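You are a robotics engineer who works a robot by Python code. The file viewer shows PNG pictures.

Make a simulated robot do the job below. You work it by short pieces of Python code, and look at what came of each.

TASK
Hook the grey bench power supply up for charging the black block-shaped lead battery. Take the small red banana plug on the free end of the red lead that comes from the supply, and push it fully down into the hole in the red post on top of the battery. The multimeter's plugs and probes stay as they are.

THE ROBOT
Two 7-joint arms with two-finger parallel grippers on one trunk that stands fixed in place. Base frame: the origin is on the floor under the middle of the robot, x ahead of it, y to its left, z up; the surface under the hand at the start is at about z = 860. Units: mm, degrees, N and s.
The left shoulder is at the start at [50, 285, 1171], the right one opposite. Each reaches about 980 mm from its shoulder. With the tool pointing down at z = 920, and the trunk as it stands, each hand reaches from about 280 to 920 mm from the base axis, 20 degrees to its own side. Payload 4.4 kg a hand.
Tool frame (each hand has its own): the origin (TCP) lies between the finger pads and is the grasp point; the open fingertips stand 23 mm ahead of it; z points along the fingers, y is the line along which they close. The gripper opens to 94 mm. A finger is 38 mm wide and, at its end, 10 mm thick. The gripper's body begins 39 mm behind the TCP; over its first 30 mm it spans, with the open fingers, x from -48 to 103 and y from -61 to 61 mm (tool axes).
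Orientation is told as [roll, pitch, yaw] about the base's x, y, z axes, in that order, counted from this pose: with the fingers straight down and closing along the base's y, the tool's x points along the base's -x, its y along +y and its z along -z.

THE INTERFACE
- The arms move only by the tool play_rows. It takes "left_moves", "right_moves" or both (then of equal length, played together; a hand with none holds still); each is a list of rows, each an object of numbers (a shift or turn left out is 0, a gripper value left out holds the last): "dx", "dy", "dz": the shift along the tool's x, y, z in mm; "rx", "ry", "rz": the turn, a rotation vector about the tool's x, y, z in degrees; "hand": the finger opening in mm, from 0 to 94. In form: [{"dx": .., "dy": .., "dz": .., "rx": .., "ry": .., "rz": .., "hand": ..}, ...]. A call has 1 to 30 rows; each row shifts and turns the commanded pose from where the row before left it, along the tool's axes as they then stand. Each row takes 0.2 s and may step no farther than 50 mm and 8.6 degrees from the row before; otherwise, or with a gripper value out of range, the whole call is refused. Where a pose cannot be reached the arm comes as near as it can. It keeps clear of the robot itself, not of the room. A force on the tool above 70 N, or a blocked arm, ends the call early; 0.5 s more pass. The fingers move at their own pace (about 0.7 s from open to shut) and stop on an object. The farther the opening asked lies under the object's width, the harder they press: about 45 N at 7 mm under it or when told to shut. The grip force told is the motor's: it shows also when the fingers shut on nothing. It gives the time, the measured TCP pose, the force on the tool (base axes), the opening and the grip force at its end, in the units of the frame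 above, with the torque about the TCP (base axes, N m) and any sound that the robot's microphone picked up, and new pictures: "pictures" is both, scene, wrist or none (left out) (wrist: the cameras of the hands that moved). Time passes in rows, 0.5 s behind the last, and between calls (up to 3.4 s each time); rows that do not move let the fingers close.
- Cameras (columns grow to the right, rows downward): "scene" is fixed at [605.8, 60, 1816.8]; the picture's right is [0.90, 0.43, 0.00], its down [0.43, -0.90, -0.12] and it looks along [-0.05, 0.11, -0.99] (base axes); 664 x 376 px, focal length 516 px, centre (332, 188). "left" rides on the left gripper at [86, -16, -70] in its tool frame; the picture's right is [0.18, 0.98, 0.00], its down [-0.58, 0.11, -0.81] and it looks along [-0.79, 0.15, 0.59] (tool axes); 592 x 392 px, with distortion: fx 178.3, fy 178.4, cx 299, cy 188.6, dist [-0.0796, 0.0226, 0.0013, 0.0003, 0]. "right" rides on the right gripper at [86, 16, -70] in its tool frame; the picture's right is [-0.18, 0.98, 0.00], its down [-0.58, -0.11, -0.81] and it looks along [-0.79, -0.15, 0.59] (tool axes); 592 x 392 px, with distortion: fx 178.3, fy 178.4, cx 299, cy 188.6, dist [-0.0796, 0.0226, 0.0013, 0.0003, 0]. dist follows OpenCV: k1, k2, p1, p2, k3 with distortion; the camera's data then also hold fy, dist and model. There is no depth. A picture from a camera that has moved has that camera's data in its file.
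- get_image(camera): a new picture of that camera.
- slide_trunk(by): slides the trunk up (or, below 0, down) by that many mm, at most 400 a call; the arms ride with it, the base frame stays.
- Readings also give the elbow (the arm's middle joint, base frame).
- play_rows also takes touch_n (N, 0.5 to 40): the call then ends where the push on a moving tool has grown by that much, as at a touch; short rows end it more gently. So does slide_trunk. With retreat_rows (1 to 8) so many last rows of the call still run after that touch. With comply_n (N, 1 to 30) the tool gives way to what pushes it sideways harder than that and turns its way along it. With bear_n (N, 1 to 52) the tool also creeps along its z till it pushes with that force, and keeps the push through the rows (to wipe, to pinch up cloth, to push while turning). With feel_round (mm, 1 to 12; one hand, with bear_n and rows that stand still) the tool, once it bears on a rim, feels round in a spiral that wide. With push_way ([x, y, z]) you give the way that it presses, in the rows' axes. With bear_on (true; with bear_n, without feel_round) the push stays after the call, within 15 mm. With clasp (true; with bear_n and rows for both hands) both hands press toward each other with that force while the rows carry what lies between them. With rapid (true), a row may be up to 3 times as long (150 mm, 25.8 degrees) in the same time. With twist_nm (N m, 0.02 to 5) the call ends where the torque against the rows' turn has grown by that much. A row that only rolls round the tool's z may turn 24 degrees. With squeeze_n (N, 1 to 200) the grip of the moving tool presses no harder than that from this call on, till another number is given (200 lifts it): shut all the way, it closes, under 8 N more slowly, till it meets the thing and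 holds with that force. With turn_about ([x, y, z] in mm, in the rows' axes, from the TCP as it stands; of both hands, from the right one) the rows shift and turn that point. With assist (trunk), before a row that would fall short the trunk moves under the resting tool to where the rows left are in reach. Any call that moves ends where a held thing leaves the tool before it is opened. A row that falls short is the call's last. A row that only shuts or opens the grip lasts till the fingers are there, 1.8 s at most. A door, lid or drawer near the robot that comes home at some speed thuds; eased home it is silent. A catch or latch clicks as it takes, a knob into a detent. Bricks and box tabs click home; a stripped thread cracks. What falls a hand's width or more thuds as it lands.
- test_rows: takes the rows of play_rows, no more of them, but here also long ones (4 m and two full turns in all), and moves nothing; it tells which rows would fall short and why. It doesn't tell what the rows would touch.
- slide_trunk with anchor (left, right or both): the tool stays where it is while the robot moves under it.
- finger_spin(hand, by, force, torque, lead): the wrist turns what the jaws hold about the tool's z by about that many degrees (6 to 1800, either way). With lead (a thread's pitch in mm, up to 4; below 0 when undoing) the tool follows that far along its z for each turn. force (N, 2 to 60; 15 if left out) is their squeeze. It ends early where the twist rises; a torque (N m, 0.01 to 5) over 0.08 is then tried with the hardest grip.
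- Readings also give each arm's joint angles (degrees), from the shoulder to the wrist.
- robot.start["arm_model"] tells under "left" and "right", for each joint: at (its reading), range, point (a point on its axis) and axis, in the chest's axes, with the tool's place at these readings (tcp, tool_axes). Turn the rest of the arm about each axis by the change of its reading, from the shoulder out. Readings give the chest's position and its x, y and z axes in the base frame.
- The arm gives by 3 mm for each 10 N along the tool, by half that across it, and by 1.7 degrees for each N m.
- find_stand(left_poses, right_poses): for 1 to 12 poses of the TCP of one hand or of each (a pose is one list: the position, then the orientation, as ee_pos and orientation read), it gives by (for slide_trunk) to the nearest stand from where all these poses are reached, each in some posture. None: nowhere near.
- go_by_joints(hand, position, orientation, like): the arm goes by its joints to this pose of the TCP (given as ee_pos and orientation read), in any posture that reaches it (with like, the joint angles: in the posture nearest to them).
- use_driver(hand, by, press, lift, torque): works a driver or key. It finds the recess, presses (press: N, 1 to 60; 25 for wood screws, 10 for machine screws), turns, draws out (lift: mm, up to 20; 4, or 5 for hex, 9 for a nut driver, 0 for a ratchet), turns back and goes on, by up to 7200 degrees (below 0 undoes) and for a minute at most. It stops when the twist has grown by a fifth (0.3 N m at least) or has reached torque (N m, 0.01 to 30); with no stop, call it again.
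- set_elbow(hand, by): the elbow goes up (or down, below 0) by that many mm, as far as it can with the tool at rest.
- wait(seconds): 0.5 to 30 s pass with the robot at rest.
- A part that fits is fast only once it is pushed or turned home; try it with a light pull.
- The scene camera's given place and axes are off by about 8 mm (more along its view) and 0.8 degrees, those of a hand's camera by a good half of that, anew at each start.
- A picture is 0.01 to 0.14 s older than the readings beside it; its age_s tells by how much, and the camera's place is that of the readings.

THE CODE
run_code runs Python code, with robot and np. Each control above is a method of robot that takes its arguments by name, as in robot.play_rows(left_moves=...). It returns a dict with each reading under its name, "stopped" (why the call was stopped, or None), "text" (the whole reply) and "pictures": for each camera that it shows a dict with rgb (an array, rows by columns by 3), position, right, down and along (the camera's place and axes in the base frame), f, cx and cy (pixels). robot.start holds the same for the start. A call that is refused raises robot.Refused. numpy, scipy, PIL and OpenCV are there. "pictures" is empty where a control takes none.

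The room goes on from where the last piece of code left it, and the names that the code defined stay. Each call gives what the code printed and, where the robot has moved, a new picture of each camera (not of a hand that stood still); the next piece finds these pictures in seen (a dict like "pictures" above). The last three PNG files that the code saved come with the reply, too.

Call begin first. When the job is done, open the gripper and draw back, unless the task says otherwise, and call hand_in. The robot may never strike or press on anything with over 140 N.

Request:
begin()

```text
The code runs in /workdir/runs/start0.
clock: 0.0
left_ee_pos: [535.4, 459.1, 1231.2]
left_orientation: [0.0, 0.0, 0.1]
left_contact_force: [-0.1, 0.2, -0.6]
left_moment: [0.03, -0.01, 0.0]
left_grip_width: 94.0
left_gripper_force: 0.0
left_joint angles: [-23.5, 126.2, 31.6, 99.3, 122.8, -87.7, 25.9]
left_elbow: [169.5, 617.2, 1397.0]
right_ee_pos: [725.2, -90.5, 1150.1]
right_orientation: [0.0, -0.1, 0.0]
right_contact_force: [-0.3, 0.5, -0.4]
right_moment: [-0.02, -0.03, 0.03]
right_grip_width: 93.9
right_gripper_force: 0.1
right_joint angles: [91.9, 13.9, -71.4, 64.1, -96.8, 107.9, -130.6]
right_elbow: [462.5, -368.6, 1193.6]
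trunk travel left (down, up): [-250.0, 313.0]
chest position: [0.0, -0.7, 1171.0]
chest axes: [[1.0, 0.0, 0.0], [0.0, 1.0, 0.0], [0.0, 0.0, 1.0]]
at 0 s; pictures: scene, right, left
```

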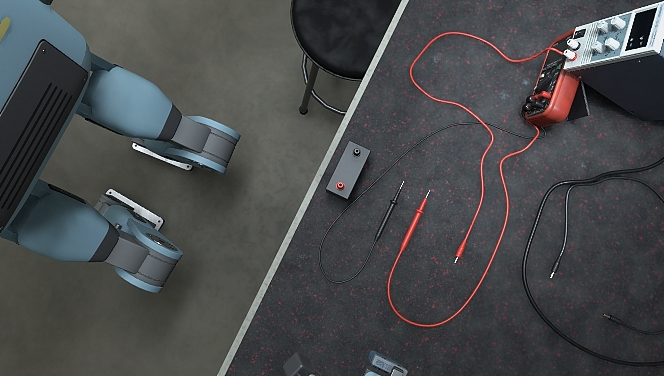

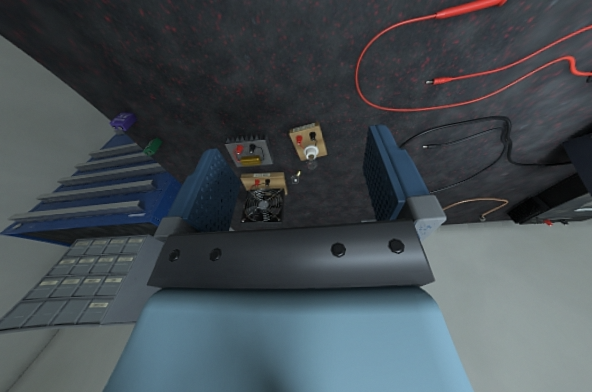

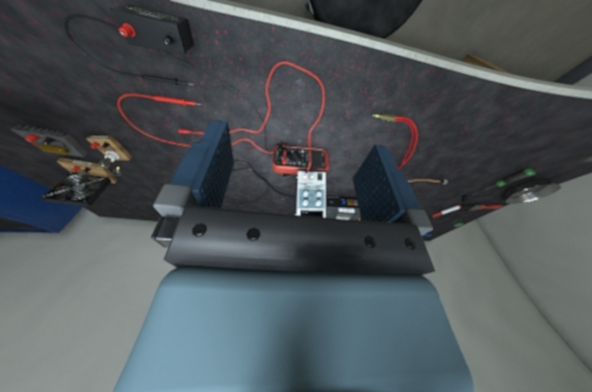

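```python
from PIL import Image
import cv2
print(robot.start.keys())
P=robot.start['pictures']
for k,v in P.items():
    print(k,{a:(b if a!='rgb' else b.shape) for a,b in v.items()})
def big(p,name,box=None,s=3):
    im=Image.fromarray(p['rgb'] if isinstance(p,dict) else p)
    if box: im=im.crop(box)
    im=im.resize((int(im.width*s),int(im.height*s)),Image.BICUBIC); im.save(name)
big(P['scene'],'a.png',(300,0,664,376),3.5)
big(P['left'],'b.png',None,2.5)
big(P['right'],'c.png',None,2.5)
print(robot.start['arm_model'])
```

```text
dict_keys(['stopped', 'text', 'clock', 'left_ee_pos', 'left_orientation', 'left_contact_force', 'left_moment', 'left_grip_width', 'left_gripper_force', 'left_joint angles', 'left_elbow', 'right_ee_pos', 'right_orientation', 'right_contact_force', 'right_moment', 'right_grip_width', 'right_gripper_force', 'right_joint angles', 'right_elbow', 'trunk travel left (down, up)', 'chest position', 'chest axes', 'pictures', 'arm_model'])
scene {'position': array([ 605.8,   60. , 1816.8]), 'right': array([0.9029, 0.4299, 0.    ]), 'down': array([ 0.4268, -0.8965, -0.1188]), 'along': array([-0.0511,  0.1072, -0.9929]), 'f': 516.5, 'cx': 332.0, 'cy': 188.0, 'age_s': 0.014, 'rgb': (376, 664, 3)}
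right {'position': array([ 639.4,  -75.2, 1218.7]), 'right': array([0.185 , 0.9827, 0.0011]), 'down': array([ 0.5821, -0.1105,  0.8056]), 'along': array([ 0.7918, -0.1484, -0.5924]), 'f': 178.3, 'cx': 299.0, 'cy': 188.6, 'fy': 178.4, 'dist': array([-0.0796,  0.0226,  0.0013,  0.0003,  0.    ]), 'model': 'radial', 'age_s': 0.021, 'rgb': (392, 592, 3)}
left {'position': array([ 449.7,  442.7, 1302. ]), 'right': array([-1.848e-01,  9.828e-01,  9.000e-04]), 'down': array([0.5819, 0.1087, 0.8059]), 'along': array([ 0.7919,  0.1495, -0.592 ]), 'f': 178.3, 'cx': 299.0, 'cy': 188.6, 'fy': 178.4, 'dist': array([-0.0796,  0.0226,  0.0013,  0.0003,  0.    ]), 'model': 'radial', 'age_s': 0.028, 'rgb': (392, 592, 3)}
{'left': {'at': [-23.5, 126.17, 31.56, 99.28, 122.81, -87.68, 25.87], 'range': [[-66.0, 170.0], [-23.0, 147.0], [-147.0, 147.0], [2.0, 144.0], [-164.0, 164.0], [-115.0, 115.0], [-172.0, 172.0]], 'point': [[50.0, 209.4, 0.0], [50.0, 285.0, 0.0], [79.6, 386.7, 68.2], [167.8, 617.9, 228.3], [290.7, 577.1, 234.0], [535.3, 458.8, 223.0], [535.4, 458.8, 168.0]], 'axis': [[0.0, -1.0, 0.0], [0.9171, 0.0, -0.3987], [-0.2353, -0.8072, -0.5413], [0.2057, 0.5029, -0.8395], [-0.8995, 0.435, 0.0402], [-0.4354, -0.9002, -0.0005], [-0.0004, -0.0004, 1.0]], 'slides': [False, False, False, False, False, False, False], 'tcp': [535.4, 458.9, 61.0], 'tool_axes': [[-1.0, -0.001, -0.0004], [-0.001, 1.0, 0.0004], [0.0004, 0.0004, -1.0]]}, 'right': {'at': [91.9, 13.92, -71.4, 64.15, -96.85, 107.92, -130.55], 'range': [[-66.0, 170.0], [-23.0, 147.0], [-147.0, 147.0], [2.0, 144.0], [-164.0, 164.0], [-115.0, 115.0], [-172.0, 172.0]], 'point': [[50.0, -209.4, 0.0], [50.0, -285.0, 0.0], [172.2, -315.3, 4.1], [461.8, -367.7, 20.1], [556.5, -287.5, 57.2], [724.8, -90.9, 140.9], [724.8, -90.9, 85.9]], 'axis':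 [[0.0, -1.0, 0.0], [0.0332, 0.0, -0.9994], [0.9701, -0.2406, 0.0322], [-0.1082, -0.3096, 0.9447], [0.6186, 0.7229, 0.3078], [-0.7598, 0.6502, -0.0001], [0.0001, 0.0, -1.0]], 'slides': [False, False, False, False, False, False, False], 'tcp': [724.8, -90.9, -21.1], 'tool_axes': [[-1.0, 0.0001, -0.0001], [0.0001, 1.0, 0.0], [0.0001, 0.0, -1.0]]}}
at 0 s; pictures: a.png, b.png, c.png
```

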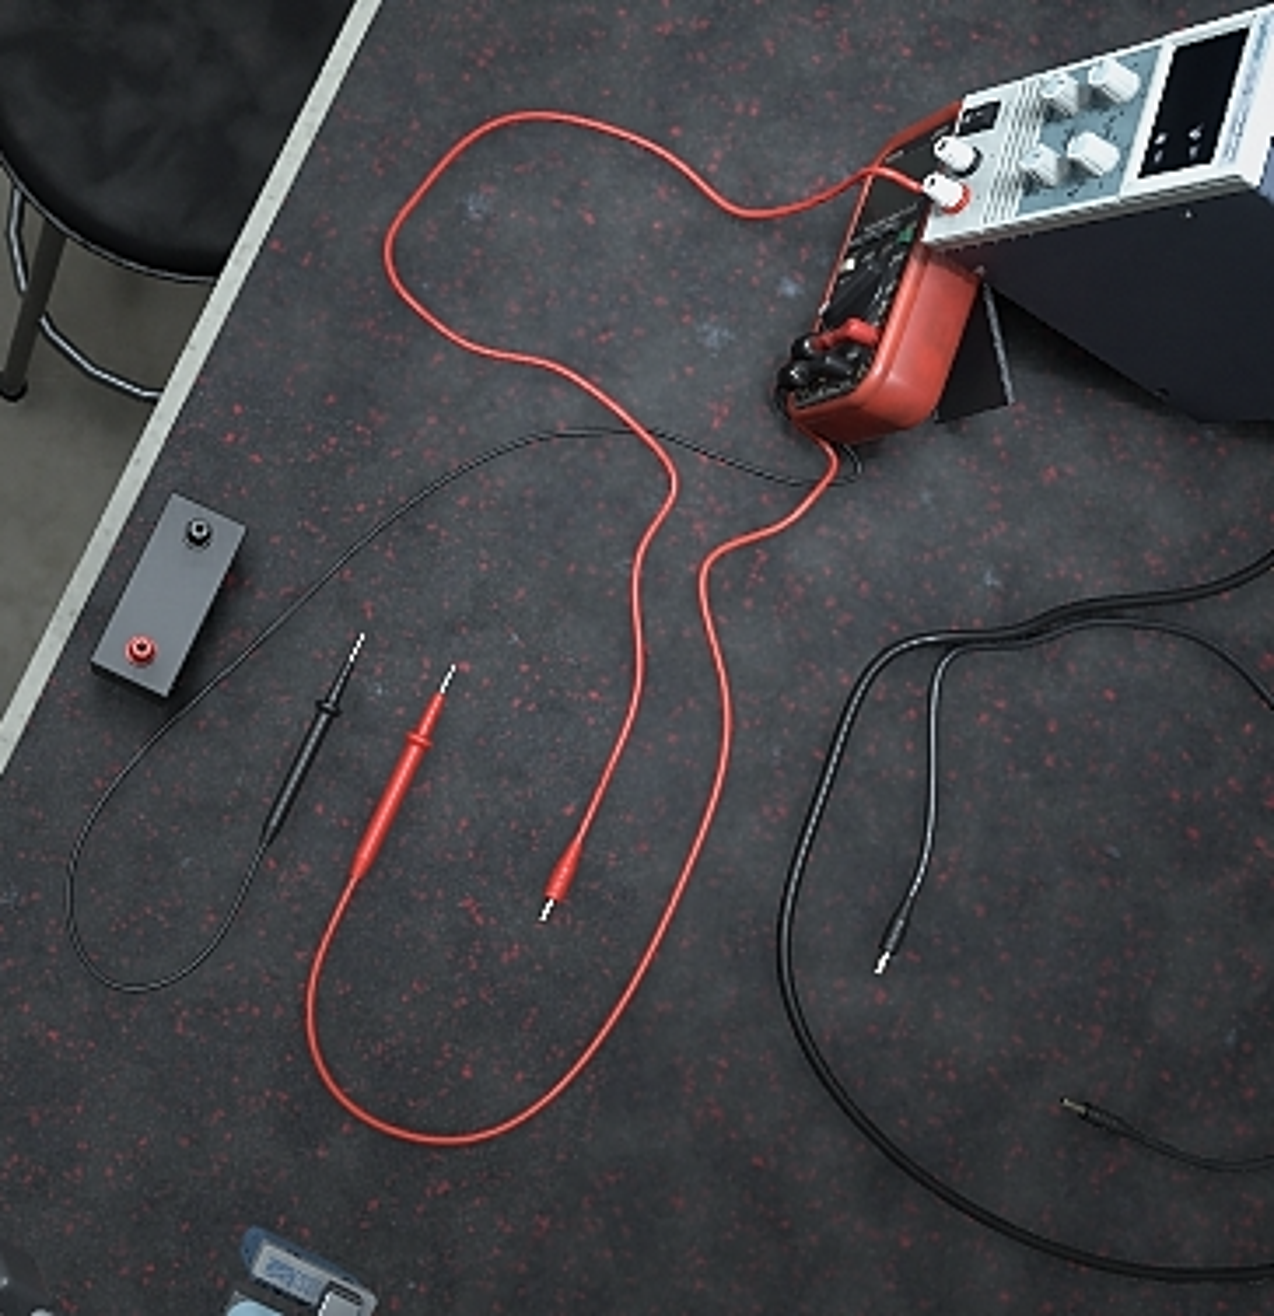

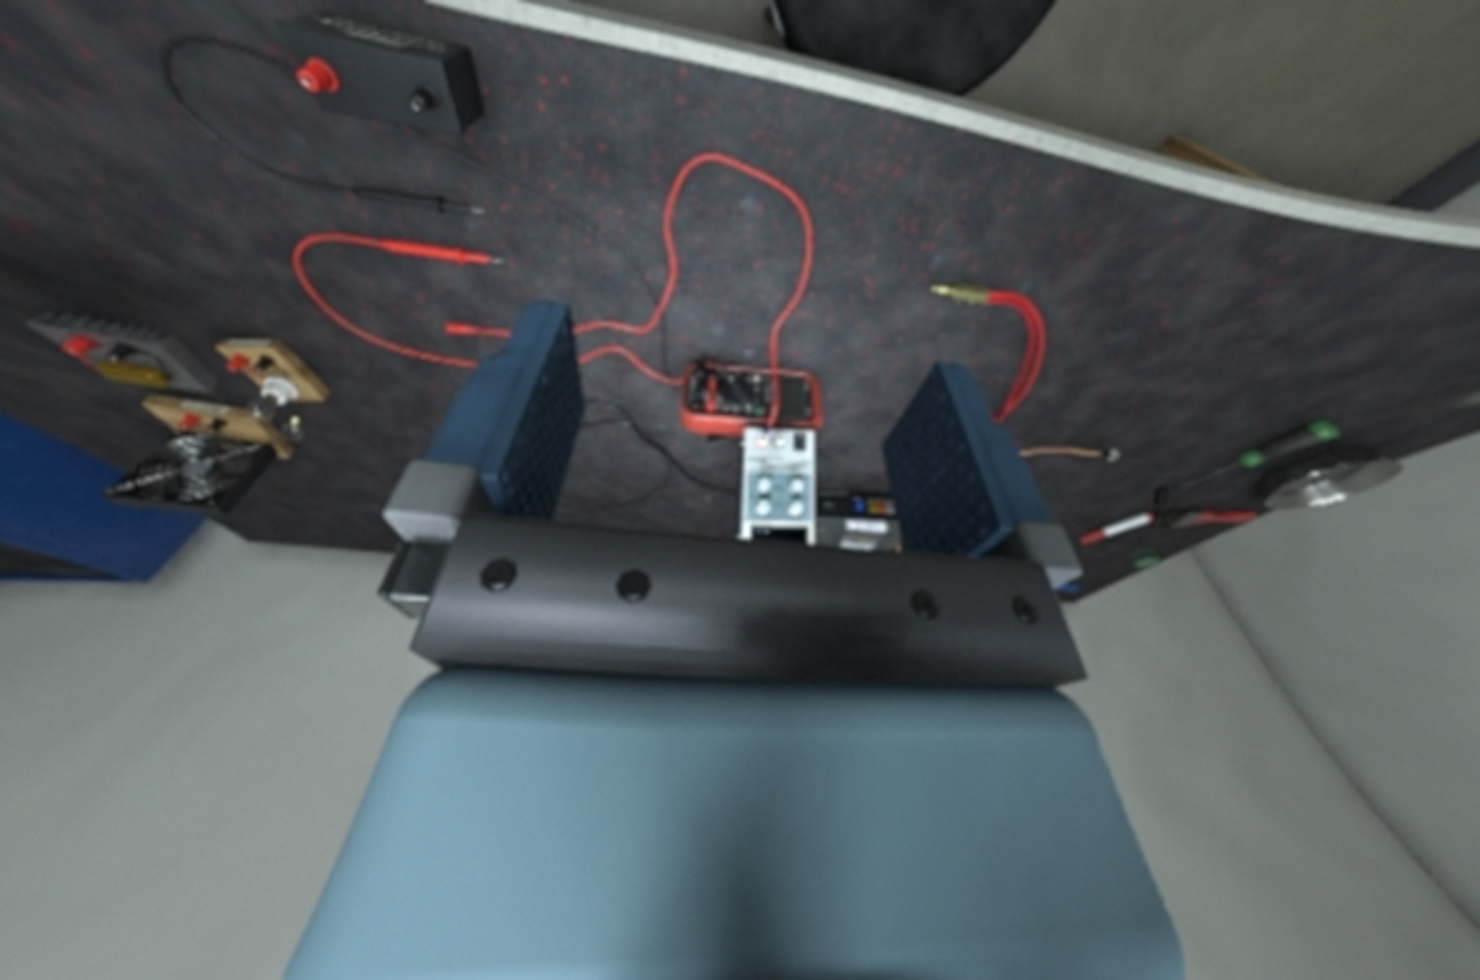

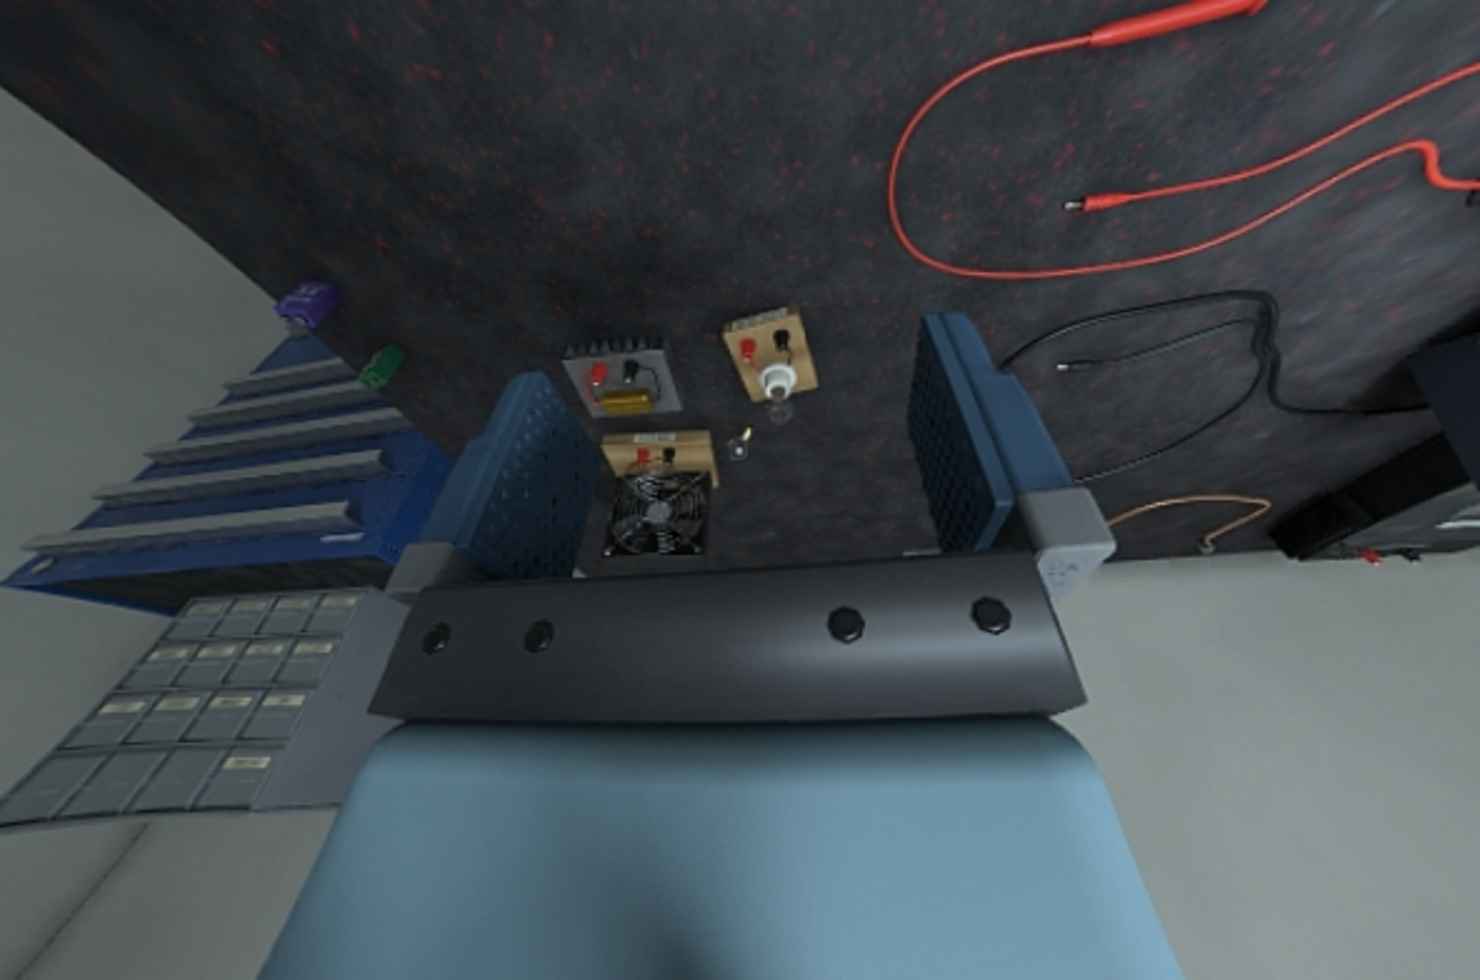

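```python
from scipy.spatial.transform import Rotation as Rot
def ray(p,u,v):
    if 'dist' in p:
        K=np.array([[p['f'],0,p['cx']],[0,p['fy'],p['cy']],[0,0,1]])
        x,y=cv2.undistortPointsIter(np.array([[[u,v]]],float),K,np.array(p['dist']),None,None,(3,100,1e-9))[0,0]
    else:
        x,y=(u-p['cx'])/p['f'],(v-p['cy'])/p['f']
    d=np.array(p['along'])+x*np.array(p['right'])+y*np.array(p['down'])
    return np.array(p['position'],float),d/np.linalg.norm(d)
def onz(p,u,v,z):
    o,d=ray(p,u,v); return o+d*(z-o[2])/d[2]
def tri(rs):
    A=np.zeros((3,3));b=np.zeros(3)
    for o,d in rs:
        M=np.eye(3)-np.outer(d,d);A+=M;b+=M@o
    x=np.linalg.solve(A,b)
    return x,[round(float(np.linalg.norm(np.cross(x-o,d))),2) for o,d in rs]
def proj(p,X):
    X=np.array(X,float)-p['position']
    x,y,z=X@p['right'],X@p['down'],X@p['along']
    x/=z;y/=z
    if 'dist' in p:
        k1,k2,p1,p2,k3=p['dist'];r2=x*x+y*y
        xx=x*(1+k1*r2+k2*r2*r2)+2*p1*x*y+p2*(r2+2*x*x)
        yy=y*(1+k1*r2+k2*r2*r2)+p1*(r2+2*y*y)+2*p2*x*y
        return np.array([p['cx']+p['f']*xx,p['cy']+p['fy']*yy])
    return np.array([p['cx']+p['f']*x,p['cy']+p['f']*y])
np.set_printoptions(precision=2,suppress=True)
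S=P['scene']
def sp(x,y): return (300+x/3.5-0.5,y/3.5-0.5)
for n,q in dict(tip=(544,918),front=(553,897),back=(576,846),c1=(638,690),c2=(675,485),c3=(387,255),c4=(540,115),c5=(750,215),probe_tip=(452,668),probe_back=(358,878),loop=(450,1140),loop2=(660,935)).items():
    print(n,onz(S,*sp(*q),864))
print('tip',tri([ray(S,*sp(544,918)),ray(P['right'],1065/2.5-.5,206/2.5-.5)]))
print('front',tri([ray(S,*sp(553,897)),ray(P['right'],1085/2.5-.5,204/2.5-.5),ray(P['left'],447/2.5-.5,328/2.5-.5)]))
print('red',tri([ray(S,*sp(142,648)),ray(P['left'],308/2.5-.5,80/2.5-.5)]))
print('blk',tri([ray(S,*sp(198,530)),ray(P['left'],418/2.5-.5,106/2.5-.5)]))
print('psu',tri([ray(S,*sp(930,185)),ray(P['left'],762/2.5-.5,440/2.5-.5)]))
```

```text
tip [817.86 136.84 864.  ]
front [817.72 148.81 864.  ]
back [817.9  178.27 864.  ]
c1 [814.47 267.7  864.  ]
c2 [788.28 377.79 864.  ]
c3 [595.76 427.7  864.  ]
c4 [638.83 536.57 864.  ]
c5 [765.65 533.66 864.  ]
probe_tip [720.69 236.04 864.  ]
probe_back [721.6  113.97 864.  ]
loop [819.92  12.57 864.  ]
loop2 [876.01 154.81 864.  ]
tip (array([818.06, 136.37, 865.88]), [0.69, 0.69])
front (array([817.19, 149.22, 866.07]), [0.61, 2.17, 2.06])
red (array([569.86, 167.19, 927.66]), [0.33, 0.33])
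blk (array([570.44, 233.18, 928.07]), [0.49, 0.49])
psu (array([818.78, 527.53, 978.89]), [0.12, 0.12])
at 0 s; pictures: none, as the robot has not moved
```

```python
R0=np.diag([-1.,1,-1])
def Rof(o): return Rot.from_euler('xyz',o,degrees=True).as_matrix()@R0
def oof(R): return Rot.from_matrix(R@R0).as_euler('xyz',degrees=True)
st=dict(robot.start)
def upd(r,show=True):
    global st
    for k,v in r.items(): st[k]=v
    if show:
        print('stopped:',r.get('stopped'))
    return r
def pose(h): return np.array(st[h+'_ee_pos'],float),Rof(st[h+'_orientation'])
def mkrows(p0,Ra,p1,Rb,step=40,ang=7,n=None,hand=None):
    rv=Rot.from_matrix(Ra.T@Rb).as_rotvec()
    if n is None: n=int(max(1,np.ceil(np.linalg.norm(p1-p0)/step),np.ceil(np.degrees(np.linalg.norm(rv))/ang)))
    rows=[];Rc=Ra.copy();d=(np.array(p1)-p0)/n;dr=rv/n
    for i in range(n):
        l=Rc.T@d;g=np.degrees(dr)
        row=dict(dx=float(l[0]),dy=float(l[1]),dz=float(l[2]),rx=float(g[0]),ry=float(g[1]),rz=float(g[2]))
        if hand is not None: row['hand']=hand
        rows.append(row);Rc=Rc@Rot.from_rotvec(dr).as_matrix()
    return rows
def rep(h):
    print(h,'pos',st[h+'_ee_pos'],'ori',st[h+'_orientation'],'F',st[h+'_contact_force'],'M',st[h+'_moment'],'w',st[h+'_grip_width'],'gf',st[h+'_gripper_force'],'q',st[h+'_joint angles'],'elbow',st[h+'_elbow'])
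def goto(h,p,R=None,step=40,ang=7,hand=None,**kw):
    p0,Ra=pose(h)
    if R is None: R=Ra
    rows=mkrows(p0,Ra,np.array(p,float),R,step,ang,hand=hand)
    for i in range(0,len(rows),30):
        r=upd(robot.play_rows(**{h+'_moves':rows[i:i+30]},**kw))
        if r['stopped']: print(r['text']);break
    rep(h);return r
def test(h,way):
    p0,Ra=pose(h);rows=[]
    for p,R in way:
        rows+=mkrows(p0,Ra,np.array(p,float),R,n=1);p0,Ra=np.array(p,float),R
    print(robot.test_rows(**{h+'_moves':rows})['text'])
def Rxz(x,z):
    x=np.array(x,float);z=np.array(z,float);z/=np.linalg.norm(z);x=x-z*(x@z);x/=np.linalg.norm(x)
    return np.c_[x,np.cross(z,x),z]
Rg=Rof([0,0,-90]);print(Rg)
Ri=Rxz([0,0,1],[1,0,0]);print(Ri,oof(Ri))
test('left',[((700,250,1150),Rof([0,0,-45])),((818,180,1000),Rg),((818,175,884),Rg),((800,175,1050),Rg),((551,167,1050),Ri),((551,167,955),Ri)])
for a in (-30,-60,-90):
    Ri2=Rxz([0,0,1],[np.cos(np.radians(a)),np.sin(np.radians(a)),0])
    print(a);test('left',[((700,250,1150),Rof([0,0,-45])),((818,180,1000),Rg),((818,175,884),Rg),((800,175,1050),Rg),((551,167,1050),Ri2),((551,167,955),Ri2)])
```

```text
[[-0.  1.  0.]
 [ 1.  0.  0.]
 [ 0.  0. -1.]]
solution.py:74: UserWarning: Gimbal lock detected. Setting third angle to zero since it is not possible to uniquely determine all angles.
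[[ 0.  0.  1.]
 [ 0. -1.  0.]
 [ 1.  0.  0.]] [180.  90.   0.]
left hand would fall short: row 2, 3, 4, 5, 6 (row 2: joint 1, 2 at its end (1 is at the shoulder); short by 203.0 mm and 45.0 degrees; another posture of the arm reaches the last pose; with assist the robot looks for a place from which the rows are in reach)
-30
left hand would fall short: row 2, 3, 4, 5, 6 (row 2: joint 1, 2 at its end (1 is at the shoulder); short by 203.0 mm and 45.0 degrees; another posture of the arm reaches the last pose; with assist the robot looks for a place from which the rows are in reach)
-60
left hand would fall short: row 2, 3, 4, 5, 6 (row 2: joint 1, 2 at its end (1 is at the shoulder); short by 203.0 mm and 45.0 degrees; another posture of the arm reaches the last pose; with assist the robot looks for a place from which the rows are in reach)
-90
left hand would fall short: row 2, 3, 4, 5, 6 (row 2: joint 1, 2 at its end (1 is at the shoulder); short by 203.0 mm and 45.0 degrees; another posture of the arm reaches the last pose; with assist the robot looks for a place from which the rows are in reach)
at 0 s; pictures: scene
```

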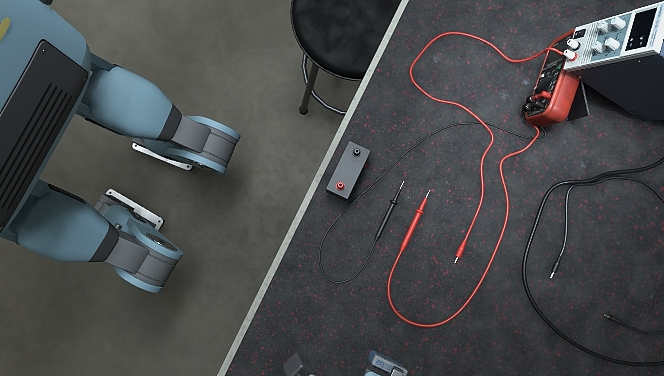

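```python
from scipy.optimize import least_squares
AM=robot.start['arm_model']
def fk(h,q,chest=None,full=False):
    m=AM[h];R=np.eye(3);t=np.zeros(3);pts=[]
    if chest is None: chest=np.array(st['chest position'],float)
    for i in range(7):
        a=np.array(m['axis'][i],float);a/=np.linalg.norm(a);p=np.array(m['point'][i],float)
        pts.append(R@p+t+chest)
        Rj=Rot.from_rotvec(a*np.radians(q[i]-m['at'][i])).as_matrix()
        t=R@(p-Rj@p)+t;R=R@Rj
    T=R@np.array(m['tcp'])+t+chest;Rt=R@np.array(m['tool_axes']).T
    return (T,Rt,np.array(pts)) if full else (T,Rt)
def ik(h,p,R,q0,w=0.02,chest=None,margin=3):
    lo,hi=np.array(AM[h]['range']).T
    def f(q):
        T,Rt=fk(h,q,chest)
        return np.r_[T-p,Rot.from_matrix(Rt@R.T).as_rotvec()*300,w*(q-q0)]
    s=least_squares(f,np.clip(q0,lo+margin+.1,hi-margin-.1),bounds=(lo+margin,hi-margin))
    return s.x,np.linalg.norm(s.fun[:6])
rng=np.random.default_rng(0)
def sols(h,p,R,n=30,chest=None):
    lo,hi=np.array(AM[h]['range']).T;out=[]
    for i in range(n):
        q,e=ik(h,np.array(p,float),R,rng.uniform(lo,hi),0.002,chest)
        if e<1: out.append(q)
    out.sort(key=lambda q:-np.min(np.minimum(q-lo,hi-q)))
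    for q in out[:12]: print(np.round(q),'margin',np.round(np.min(np.minimum(q-lo,hi-q))),'elbow',np.round(fk(h,q,chest,True)[2][3]))
    return out
print('grasp');sg=sols('left',(818,175,884),Rg)
print('ins');si=sols('left',(551,167,955),Ri)
print('ins-45');si2=sols('left',(556,180,955),Rxz([0,0,1],[1,-1,0]))
```

```text
grasp
[ 68.   7. -49.  39.  47. -95. -67.] margin 20.0 elbow [ 444.  317. 1028.]
[ 64.   1. -30.  39.  28. -99. -73.] margin 16.0 elbow [ 435.  285. 1003.]
[  63.   -1.  -21.   39.   18. -100.  -76.] margin 15.0 elbow [432. 268. 995.]
[  63.   -1.  -22.   39. -161.  100.  105.] margin 3.0 elbow [432. 269. 996.]
[  96.    3. -144.   39.  -41.   65.  111.] margin 3.0 elbow [ 469.  296. 1201.]
[  96.    3. -144.   39.  -41.   65.  111.] margin 3.0 elbow [ 469.  296. 1201.]
[  96.  -20.  143.   39. -137.  -66.  -96.] margin 3.0 elbow [ 448.  152. 1198.]
[  96.  -20.  144.   39. -137.  -65.  -96.] margin 3.0 elbow [ 448.  153. 1199.]
[  63.   -1.  -22.   39. -161.  100.  105.] margin 3.0 elbow [432. 269. 996.]
[  96.  -20.  143.   39. -137.  -66.  -96.] margin 3.0 elbow [ 448.  152. 1198.]
[ 65. -20.  37.  39. 139.  96.  85.] margin 3.0 elbow [ 419.  152. 1019.]
[ 96. -20. 143.  39.  43.  66.  84.] margin 3.0 elbow [ 448.  152. 1198.]
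ins
[ 31.  38. -61. 124. 141.  70.  77.] margin 20.0 elbow [235. 530. 885.]
[ 25.  35. -53. 124. 140.  66.  72.] margin 20.0 elbow [209. 511. 854.]
[  6.  14. -29. 124. 141.  47.  46.] margin 20.0 elbow [107. 379. 765.]
[ 36.  40. -66. 124. -38. -72. -99.] margin 20.0 elbow [252. 540. 906.]
[ 63.  43. -96. 124. -31. -84. -82.] margin 20.0 elbow [ 333.  558. 1023.]
[  76.   41. -110.  124.  -27.  -89.  -73.] margin 20.0 elbow [ 367.  546. 1083.]
[  81.   39. -117.  124.  -25.  -92.  -68.] margin 20.0 elbow [ 382.  536. 1111.]
[ 47.  43. -78. 124. 144.  78.  88.] margin 20.0 elbow [288. 554. 954.]
[ 52.  43. -84. 124. 146.  80.  91.] margin 18.0 elbow [303. 558. 975.]
[ 57.  43. -90. 124. 147.  82.  95.] margin 17.0 elbow [318. 559. 999.]
[ 57.  43. -90. 124. 147.  82.  95.] margin 17.0 elbow [ 319.  559. 1000.]
[ 64.  43. -97. 124. 149.  85.  99.] margin 15.0 elbow [ 337.  557. 1029.]
ins-45
[   4.   15.   -8.  120. -115.   41.  -39.] margin 24.0 elbow [101. 390. 767.]
[   8.   29.  -19.  120. -117.   27.  -27.] margin 24.0 elbow [120. 482. 807.]
[  10.   33.  -22.  120. -119.   23.  -22.] margin 24.0 elbow [128. 506. 822.]
[  13.   38.  -28.  120. -125.   18.  -13.] margin 24.0 elbow [141. 537. 847.]
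[  15.   42.  -32.  120. -131.   15.   -4.] margin 24.0 elbow [151. 556. 866.]
[  17.   44.  -35.  120. -137.   13.    4.] margin 24.0 elbow [158. 567. 878.]
[  24.   49.  -44.  120.   12.   -9. -141.] margin 24.0 elbow [178. 594. 917.]
[  27.   51.  -48.  120.   -1.   -9. -126.] margin 24.0 elbow [185. 601. 930.]
[ 35.  55. -59. 120. -35. -11. -88.] margin 24.0 elbow [206. 618. 969.]
[  72.   58. -103.  120.  -63.  -28.  -47.] margin 24.0 elbow [ 274.  631. 1092.]
[  75.   58. -106.  120.  -64.  -30.  -45.] margin 24.0 elbow [ 280.  630. 1103.]
[  75.   58. -107.  120.  -64.  -30.  -45.] margin 24.0 elbow [ 280.  630. 1104.]
at 0 s; pictures: none, as the robot has not moved
```

```python
qg=np.array([72,10,-62,39,60,-92,-63.])
q,e=ik('left',np.array([818,175,884.]),Rg,qg);print(q,e)
def sim(h,q,way,n=6):
    for p,R in way:
        p0,Ra=fk(h,q);rv=Rot.from_matrix(Ra.T@R).as_rotvec()
        for i in range(1,n+1):
            q,e=ik(h,p0+(np.array(p)-p0)*i/n,Ra@Rot.from_rotvec(rv*i/n).as_matrix(),q,0.2)
        print(p,np.round(q),round(e,1),np.round(fk(h,q,None,True)[2][3]))
    return q
qa=sim('left',q,[((818,175,1000),Rg),((620,300,1150),Rg)])
sim('left',q,[((800,175,1050),Rg),((551,167,1050),Ri),((551,167,955),Ri)])
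q0=np.array(st['left_joint angles'])
for s in np.linspace(0,1,11):
    T,Rt,pts=fk('left',q0+(qa-q0)*s,None,True);print(np.round(T),np.round(pts[3]),np.round(pts[5]))
```

```text
[ 71.88   9.03 -62.28  39.37  59.79 -90.88 -64.33] 0.00020663002676730763
(818, 175, 1000) [  79.   11.  -60.   44.   62. -100.  -62.] 0.0 [ 460.  344. 1100.]
(620, 300, 1150) [  87.   45.  -66.   94.   89. -112.  -41.] 0.1 [ 361.  567. 1162.]
(800, 175, 1050) [  81.   13.  -59.   50.   64. -105.  -59.] 0.0 [ 459.  362. 1114.]
(551, 167, 1050) [  85.   43. -105.  131.  -16.  -90.  -78.] 0.3 [ 368.  558. 1136.]
(551, 167, 955) [  77.   41. -111.  124.  -27.  -90.  -72.] 0.0 [ 369.  545. 1087.]
[ 535.  458. 1232.] [ 168.  617. 1399.] [ 535.  458. 1394.]
[ 503.  540. 1233.] [ 112.  651. 1366.] [ 497.  545. 1395.]
[ 474.  598. 1212.] [  73.  678. 1317.] [ 464.  614. 1373.]
[ 457.  630. 1176.] [  55.  695. 1259.] [ 447.  658. 1335.]
[ 458.  635. 1134.] [  60.  704. 1200.] [ 449.  676. 1290.]
[ 477.  615. 1097.] [  87.  703. 1148.] [ 472.  666. 1250.]
[ 509.  572. 1073.] [ 132.  692. 1109.] [ 510.  629. 1225.]
[ 546.  514. 1068.] [ 189.  673. 1089.] [ 553.  569. 1220.]
[ 580.  445. 1081.] [ 252.  645. 1091.] [ 591.  489. 1237.]
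[ 606.  372. 1110.] [ 312.  609. 1117.] [ 615.  398. 1270.]
[ 620.  300. 1150.] [ 361.  567. 1162.] [ 620.  300. 1312.]
at 0 s; pictures: none, as the robot has not moved
```

```python
qa,e=ik('left',np.array([640,300,1120.]),Rg,qa,0.2);print(qa,e)
r=upd(robot.go_by_joints(hand='left',position=[640,300,1120],orientation=[0,0,-90],like=[float(x) for x in qa]));print(r['text'])
test('left',[((818,180,1000),Rg),((818,175,884),Rg),((800,175,1050),Rg),((551,167,1050),Ri),((551,167,955),Ri)])
```

```text
[  84.99   43.69  -67.3    91.63   86.73 -109.29  -43.34] 0.050362086804297615
stopped: None
clock: 5.2
left_ee_pos: [639.5, 300.6, 1121.0]
left_orientation: [0.0, -0.1, -89.8]
left_contact_force: [0.0, 0.3, -0.4]
left_moment: [0.04, 0.04, -0.04]
left_grip_width: 94.0
left_gripper_force: 0.1
left_joint angles: [84.9, 44.0, -68.5, 91.8, 86.8, -108.0, -43.1]
left_elbow: [363.8, 561.8, 1158.4]
right_ee_pos: [725.1, -90.5, 1149.6]
right_orientation: [0.0, -0.1, 0.0]
right_contact_force: [0.8, -1.5, 0.3]
right_moment: [0.01, 0.0, -0.01]
right_grip_width: 93.9
right_gripper_force: 0.1
right_joint angles: [90.5, 14.0, -70.4, 64.7, -98.2, 108.0, -130.5]
right_elbow: [459.4, -367.7, 1187.9]
trunk travel left (down, up): [-250.0, 313.0]
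chest position: [0.2, -1.2, 1180.8]
chest axes: [[1.0, -0.0001, 0.0], [0.0001, 1.0, -0.0001], [0.0, 0.0001, 1.0]]
every row is in reach
at 5 s; pictures: scene, left
```

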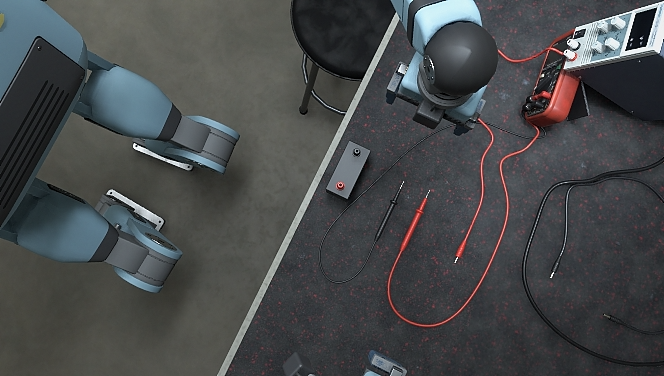

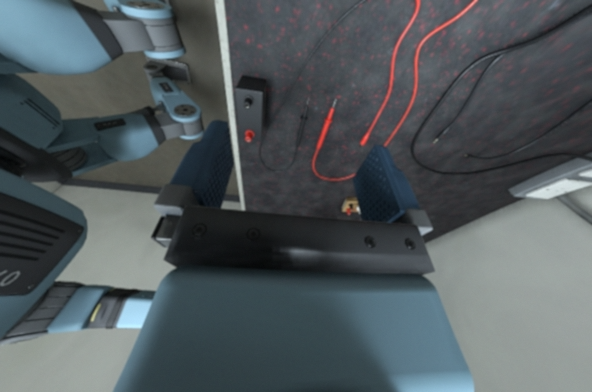

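```python
V={}
def snap(cam,name):
    r=robot.get_image(camera=cam);V[name]=r['pictures'][cam];return V[name]
V['s0']=S
goto('left',(600,190,1020),Rg);snap('left','b1')
goto('left',(555,130,1000),Rg);snap('left','b2')
goto('left',(570,190,985),Rg);snap('left','b3')
def crops(names,X,fn,half=40,s=6,mark=True):
    ims=[]
    for n in names:
        p=V[n];u,v=proj(p,X);u0,v0=int(round(u))-half,int(round(v))-half
        im=Image.fromarray(p['rgb']).crop((u0,v0,u0+2*half,v0+2*half)).resize((2*half*s,2*half*s),Image.BICUBIC)
        print(n,'origin',u0,v0,'proj',np.round([u,v],1),'scale',s);ims.append(np.array(im))
    Image.fromarray(np.hstack(ims)).save(fn)
crops(['b1','b2','b3'],(570,167,928),'a.png')
```

```text
stopped: None
left pos [600.2, 190.4, 1019.1] ori [-0.1, 0.0, -90.3] F [-0.1, 0.4, -0.1] M [0.01, -0.01, -0.01] w 94.0 gf 0.0 q [82.5, 37.9, -79.4, 99.8, 85.2, -97.0, -29.2] elbow [389.5, 528.5, 1133.1]
stopped: None
left pos [554.1, 129.0, 1000.6] ori [0.1, 0.1, -89.8] F [-0.5, -1.2, 0.1] M [0.01, 0.0, -0.01] w 94.0 gf 0.0 q [81.6, 33.5, -81.3, 105.6, 84.3, -95.9, -18.4] elbow [406.0, 501.7, 1124.3]
stopped: None
left pos [572.0, 192.7, 985.0] ori [-0.1, -0.1, -90.2] F [-0.4, 0.4, -0.7] M [0.03, -0.01, 0.03] w 94.0 gf 0.0 q [79.8, 40.3, -80.8, 105.0, 83.3, -94.4, -26.4] elbow [379.1, 541.2, 1119.3]
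b1 origin 225 83 proj [265.5 122.6] scale 6
b2 origin 290 37 proj [330.4  76.7] scale 6
b3 origin 253 109 proj [292.9 148.8] scale 6
at 8 s; pictures: scene, left, a.png
```

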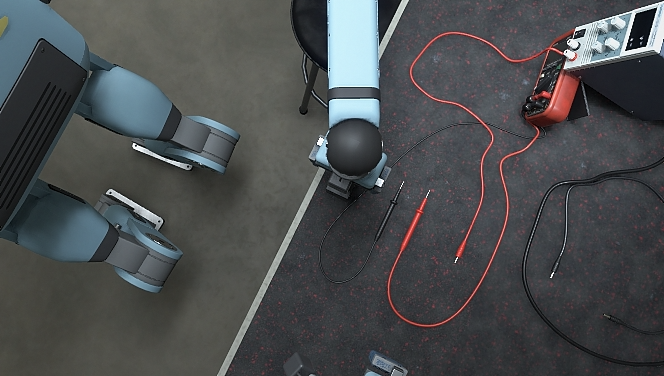

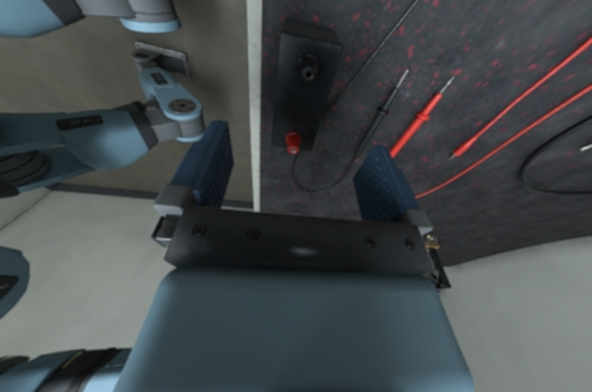

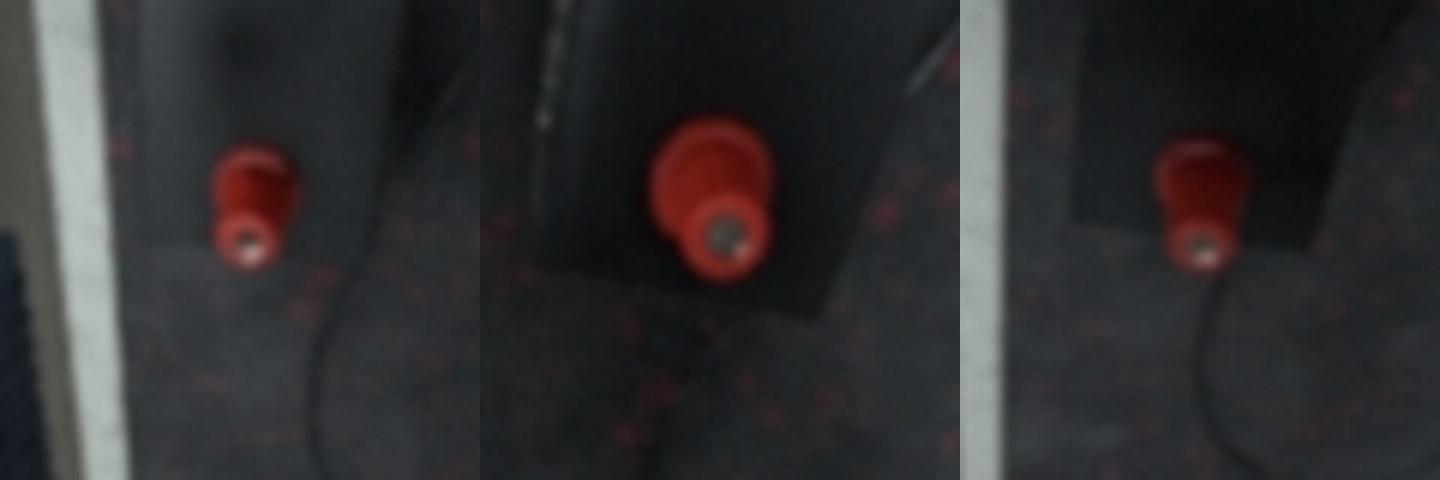

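```python
H={}
for n in ['b1','b2','b3']: H[n]=None
def viewpose(X,yaw,back,zz,side=0):
    R=Rof([0,0,yaw]);return np.array([X[0],X[1],zz])-R[:,0]*back+R[:,1]*side,R
X=np.array([570,167,928.])
goto('left',*viewpose(X,-30,40,990,10));snap('left','b4')
goto('left',*viewpose(X,20,30,985,-10));snap('left','b5')
goto('left',*viewpose(X,-150,40,990,0));snap('left','b6')
goto('left',*viewpose(X,-90,50,975,16));snap('left','b7')
crops(['b4','b5','b6','b7'],(570,167,928),'a.png',30,6)
```

```text
stopped: None
left pos [608.9, 154.1, 988.6] ori [0.1, 0.1, -29.9] F [0.3, -0.5, -1.0] M [0.01, -0.04, 0.02] w 94.0 gf 0.0 q [80.2, 33.0, -79.7, 96.7, 82.3, -96.0, 32.8] elbow [407.0, 495.6, 1114.9]
stopped: None
left pos [601.3, 165.0, 985.1] ori [0.0, -0.3, 20.0] F [0.4, -0.1, -0.5] M [-0.01, 0.0, 0.01] w 94.0 gf 0.1 q [77.7, 34.9, -77.2, 99.0, 80.6, -96.9, 82.3] elbow [399.1, 511.3, 1101.7]
stopped: None
left pos [536.0, 147.8, 991.8] ori [0.1, -0.5, -149.9] F [0.1, 0.5, 0.5] M [0.0, -0.03, -0.03] w 94.0 gf 0.0 q [81.7, 37.1, -82.6, 109.7, 84.9, -94.2, -77.8] elbow [391.4, 524.5, 1122.9]
stopped: None
left pos [585.4, 116.6, 973.1] ori [0.1, 0.4, -90.0] F [0.0, 0.1, 0.2] M [0.02, -0.05, 0.0] w 94.0 gf 0.0 q [79.8, 30.2, -82.3, 99.1, 81.5, -94.1, -22.1] elbow [417.5, 478.3, 1112.2]
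b4 origin 268 41 proj [298.3  70.9] scale 6
b5 origin 293 67 proj [322.8  97.5] scale 6
b6 origin 282 44 proj [312.1  73.9] scale 6
b7 origin 258 32 proj [288.1  61.5] scale 6
at 20 s; pictures: scene, left, a.png
```

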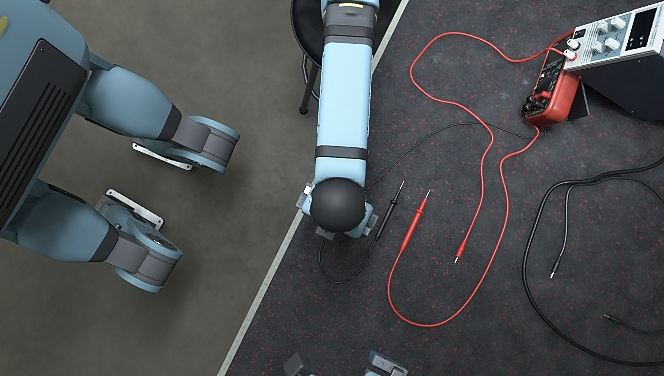

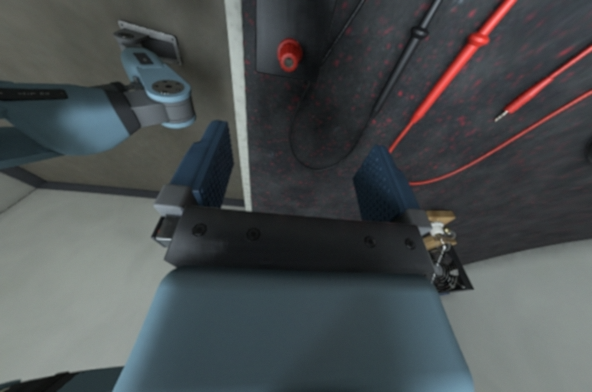

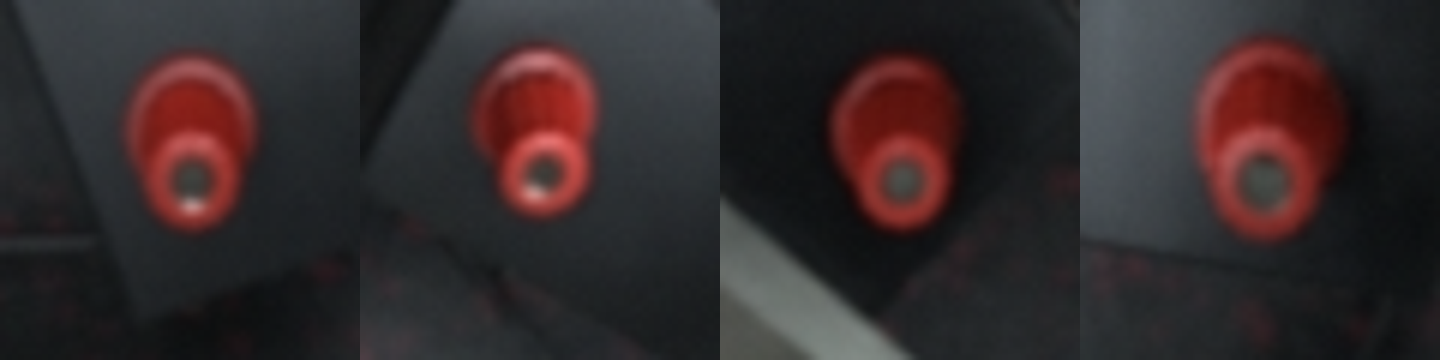

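```python
def px(u0,v0,x,y,s=6): return np.array([u0+x/s-.5,v0+y/s-.5])
obs={'b1':px(225,83,247,242),'b2':px(290,37,244,236),'b3':px(253,109,242,246),'b4':px(268,41,191,182),'b5':px(293,67,182,175),'b6':px(282,44,183,182),'b7':px(258,32,184,182)}
print(tri([ray(V[n],*obs[n]) for n in obs]))
def corr(p,c):
    A=np.c_[p['right'],p['down'],p['along']];q=dict(p)
    q['position']=p['position']+A@c[:3];B=A@Rot.from_rotvec(np.radians(c[3:6])).as_matrix()
    q['right'],q['down'],q['along']=B.T;return q
def f(x):
    r=[(proj(corr(V[n],x[3:]),x[:3])-obs[n])/0.3 for n in obs]
    return np.r_[np.concatenate(r),x[3:6]/2.5,x[6:]/0.3]
s=least_squares(f,np.r_[570,167,928,np.zeros(6)]);print(s.x,s.fun*0.3,np.sqrt(np.diag(np.linalg.inv(s.jac.T@s.jac))))
HOLE=s.x[:3].copy();cL=s.x[3:].copy()
goto('left',(600,130,1020),Rg)
goto('left',(800,120,980),Rg);snap('left','p1')
goto('left',(818,160,940),Rg);snap('left','p2')
crops(['p1','p2'],(818,158,865),'a.png',50,7)
```

```text
(array([569.9 , 166.91, 927.78]), [0.34, 0.54, 0.76, 0.78, 0.99, 0.12, 0.21])
[569.75 166.81 927.58  -0.8    0.18   0.23   0.1   -0.01   0.42] [-0.06 -0.01  0.07  0.55  0.39 -0.81 -1.01 -0.47  0.38  0.9   0.38  0.17
 -0.03 -0.37 -0.1   0.02  0.03  0.1  -0.01  0.42] [0.11 0.11 2.59 0.52 2.01 1.52 0.22 0.17 0.21]
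stopped: None
left pos [599.0, 130.3, 1020.8] ori [0.3, -0.2, -90.0] F [0.2, 1.1, -0.8] M [-0.02, 0.0, 0.03] w 94.0 gf 0.1 q [82.7, 31.1, -79.5, 97.9, 84.5, -97.1, -24.2] elbow [416.6, 485.5, 1134.9]
stopped: None
left pos [799.8, 121.2, 979.1] ori [-0.2, -0.2, -90.2] F [0.4, -0.4, -0.4] M [0.01, 0.01, -0.01] w 94.0 gf 0.0 q [84.3, 10.1, -81.7, 46.6, 81.2, -91.5, -54.2] elbow [465.9, 341.9, 1133.3]
stopped: None
left pos [820.1, 158.0, 940.6] ori [0.0, -0.2, -90.2] F [-0.8, 0.1, 0.0] M [-0.03, 0.03, -0.03] w 94.0 gf 0.1 q [81.9, 10.4, -81.6, 40.5, 79.8, -88.4, -60.4] elbow [462.9, 340.4, 1116.7]
p1 origin 276 7 proj [326.   57.4] scale 7
p2 origin 248 65 proj [297.7 115.2] scale 7
at 23 s; pictures: scene, left, a.png
```

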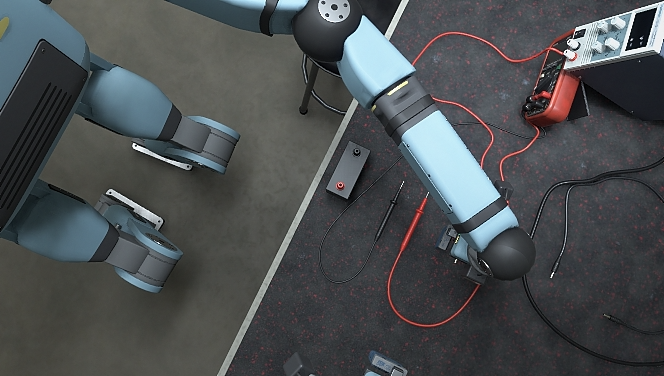

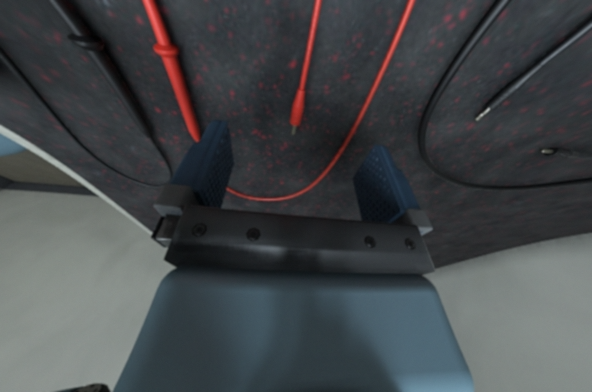

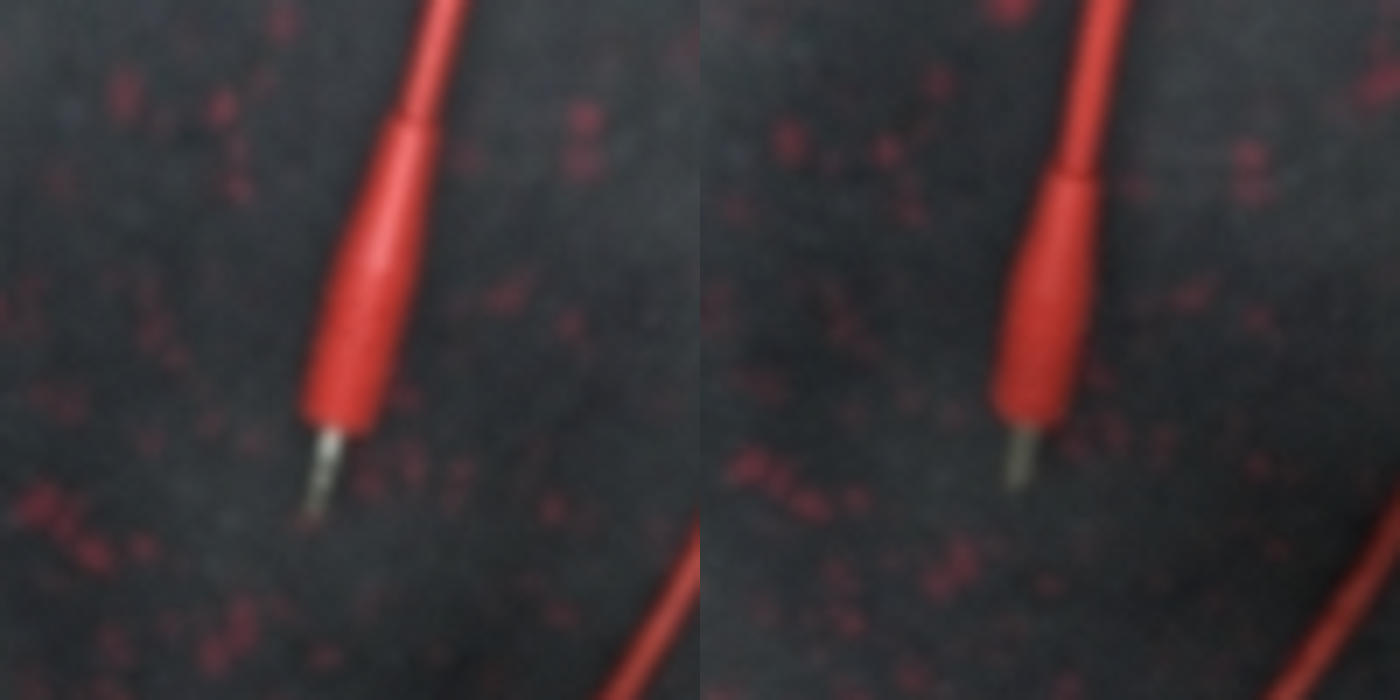

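```python
a,b=corr(V['p1'],cL),corr(V['p2'],cL)
for n,(x1,y1,x2,y2) in dict(tip=(313,518,316,490),front=(333,422,328,415),cone=(376,268,353,283),back=(413,120,377,175)).items():
    print(n,tri([ray(a,*px(276,7,x1,y1,7)),ray(b,*px(248,65,x2,y2,7))]),onz(a,*px(276,7,x1,y1,7),864.5),onz(b,*px(248,65,x2,y2,7),864.5))
print('dia',onz(a,*px(276,7,313,340,7),864.5),onz(a,*px(276,7,398,357,7),864.5))
print('dia',onz(b,*px(248,65,301,340,7),864.5),onz(b,*px(248,65,386,348,7),864.5))
goto('left',(818,160,940),Rg,hand=24)
r=upd(robot.play_rows(left_moves=[{'hand':24}]*3));snap('left','p3');rep('left')
big(V['p3'],'a.png',(200,60,400,260),6)
```

```text
tip (array([816.7 , 139.48, 869.26]), [0.77, 0.77]) [818.33 137.45 864.5 ] [816.41 136.26 864.5 ]
front (array([816.24, 151.55, 869.5 ]), [0.57, 0.57]) [817.7  149.84 864.5 ] [816.16 148.47 864.5 ]
cone (array([816.8 , 168.37, 867.19]), [0.86, 0.86]) [818.13 167.53 864.5 ] [816.22 167.27 864.5 ]
back (array([816.54, 182.89, 870.12]), [0.45, 0.45]) [817.99 182.   864.5 ] [816.65 180.58 864.5 ]
dia [812.58 158.59 864.5 ] [823.79 158.78 864.5 ]
dia [811.09 158.65 864.5 ] [821.84 159.41 864.5 ]
stopped: None
left pos [817.0, 161.3, 938.9] ori [0.2, 0.3, -89.7] F [0.1, -0.5, 0.1] M [0.01, 0.01, 0.03] w 24.0 gf 0.0 q [81.9, 11.1, -81.8, 42.0, 79.4, -88.5, -59.2] elbow [461.2, 345.8, 1117.4]
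stopped: None
left pos [817.0, 161.2, 938.9] ori [0.2, 0.3, -89.7] F [0.4, -0.3, -0.6] M [0.0, -0.02, 0.0] w 24.0 gf 0.0 q [81.8, 11.1, -81.8, 42.0, 79.4, -88.5, -59.2] elbow [461.2, 345.8, 1117.4]
at 25 s; pictures: scene, left, a.png
```

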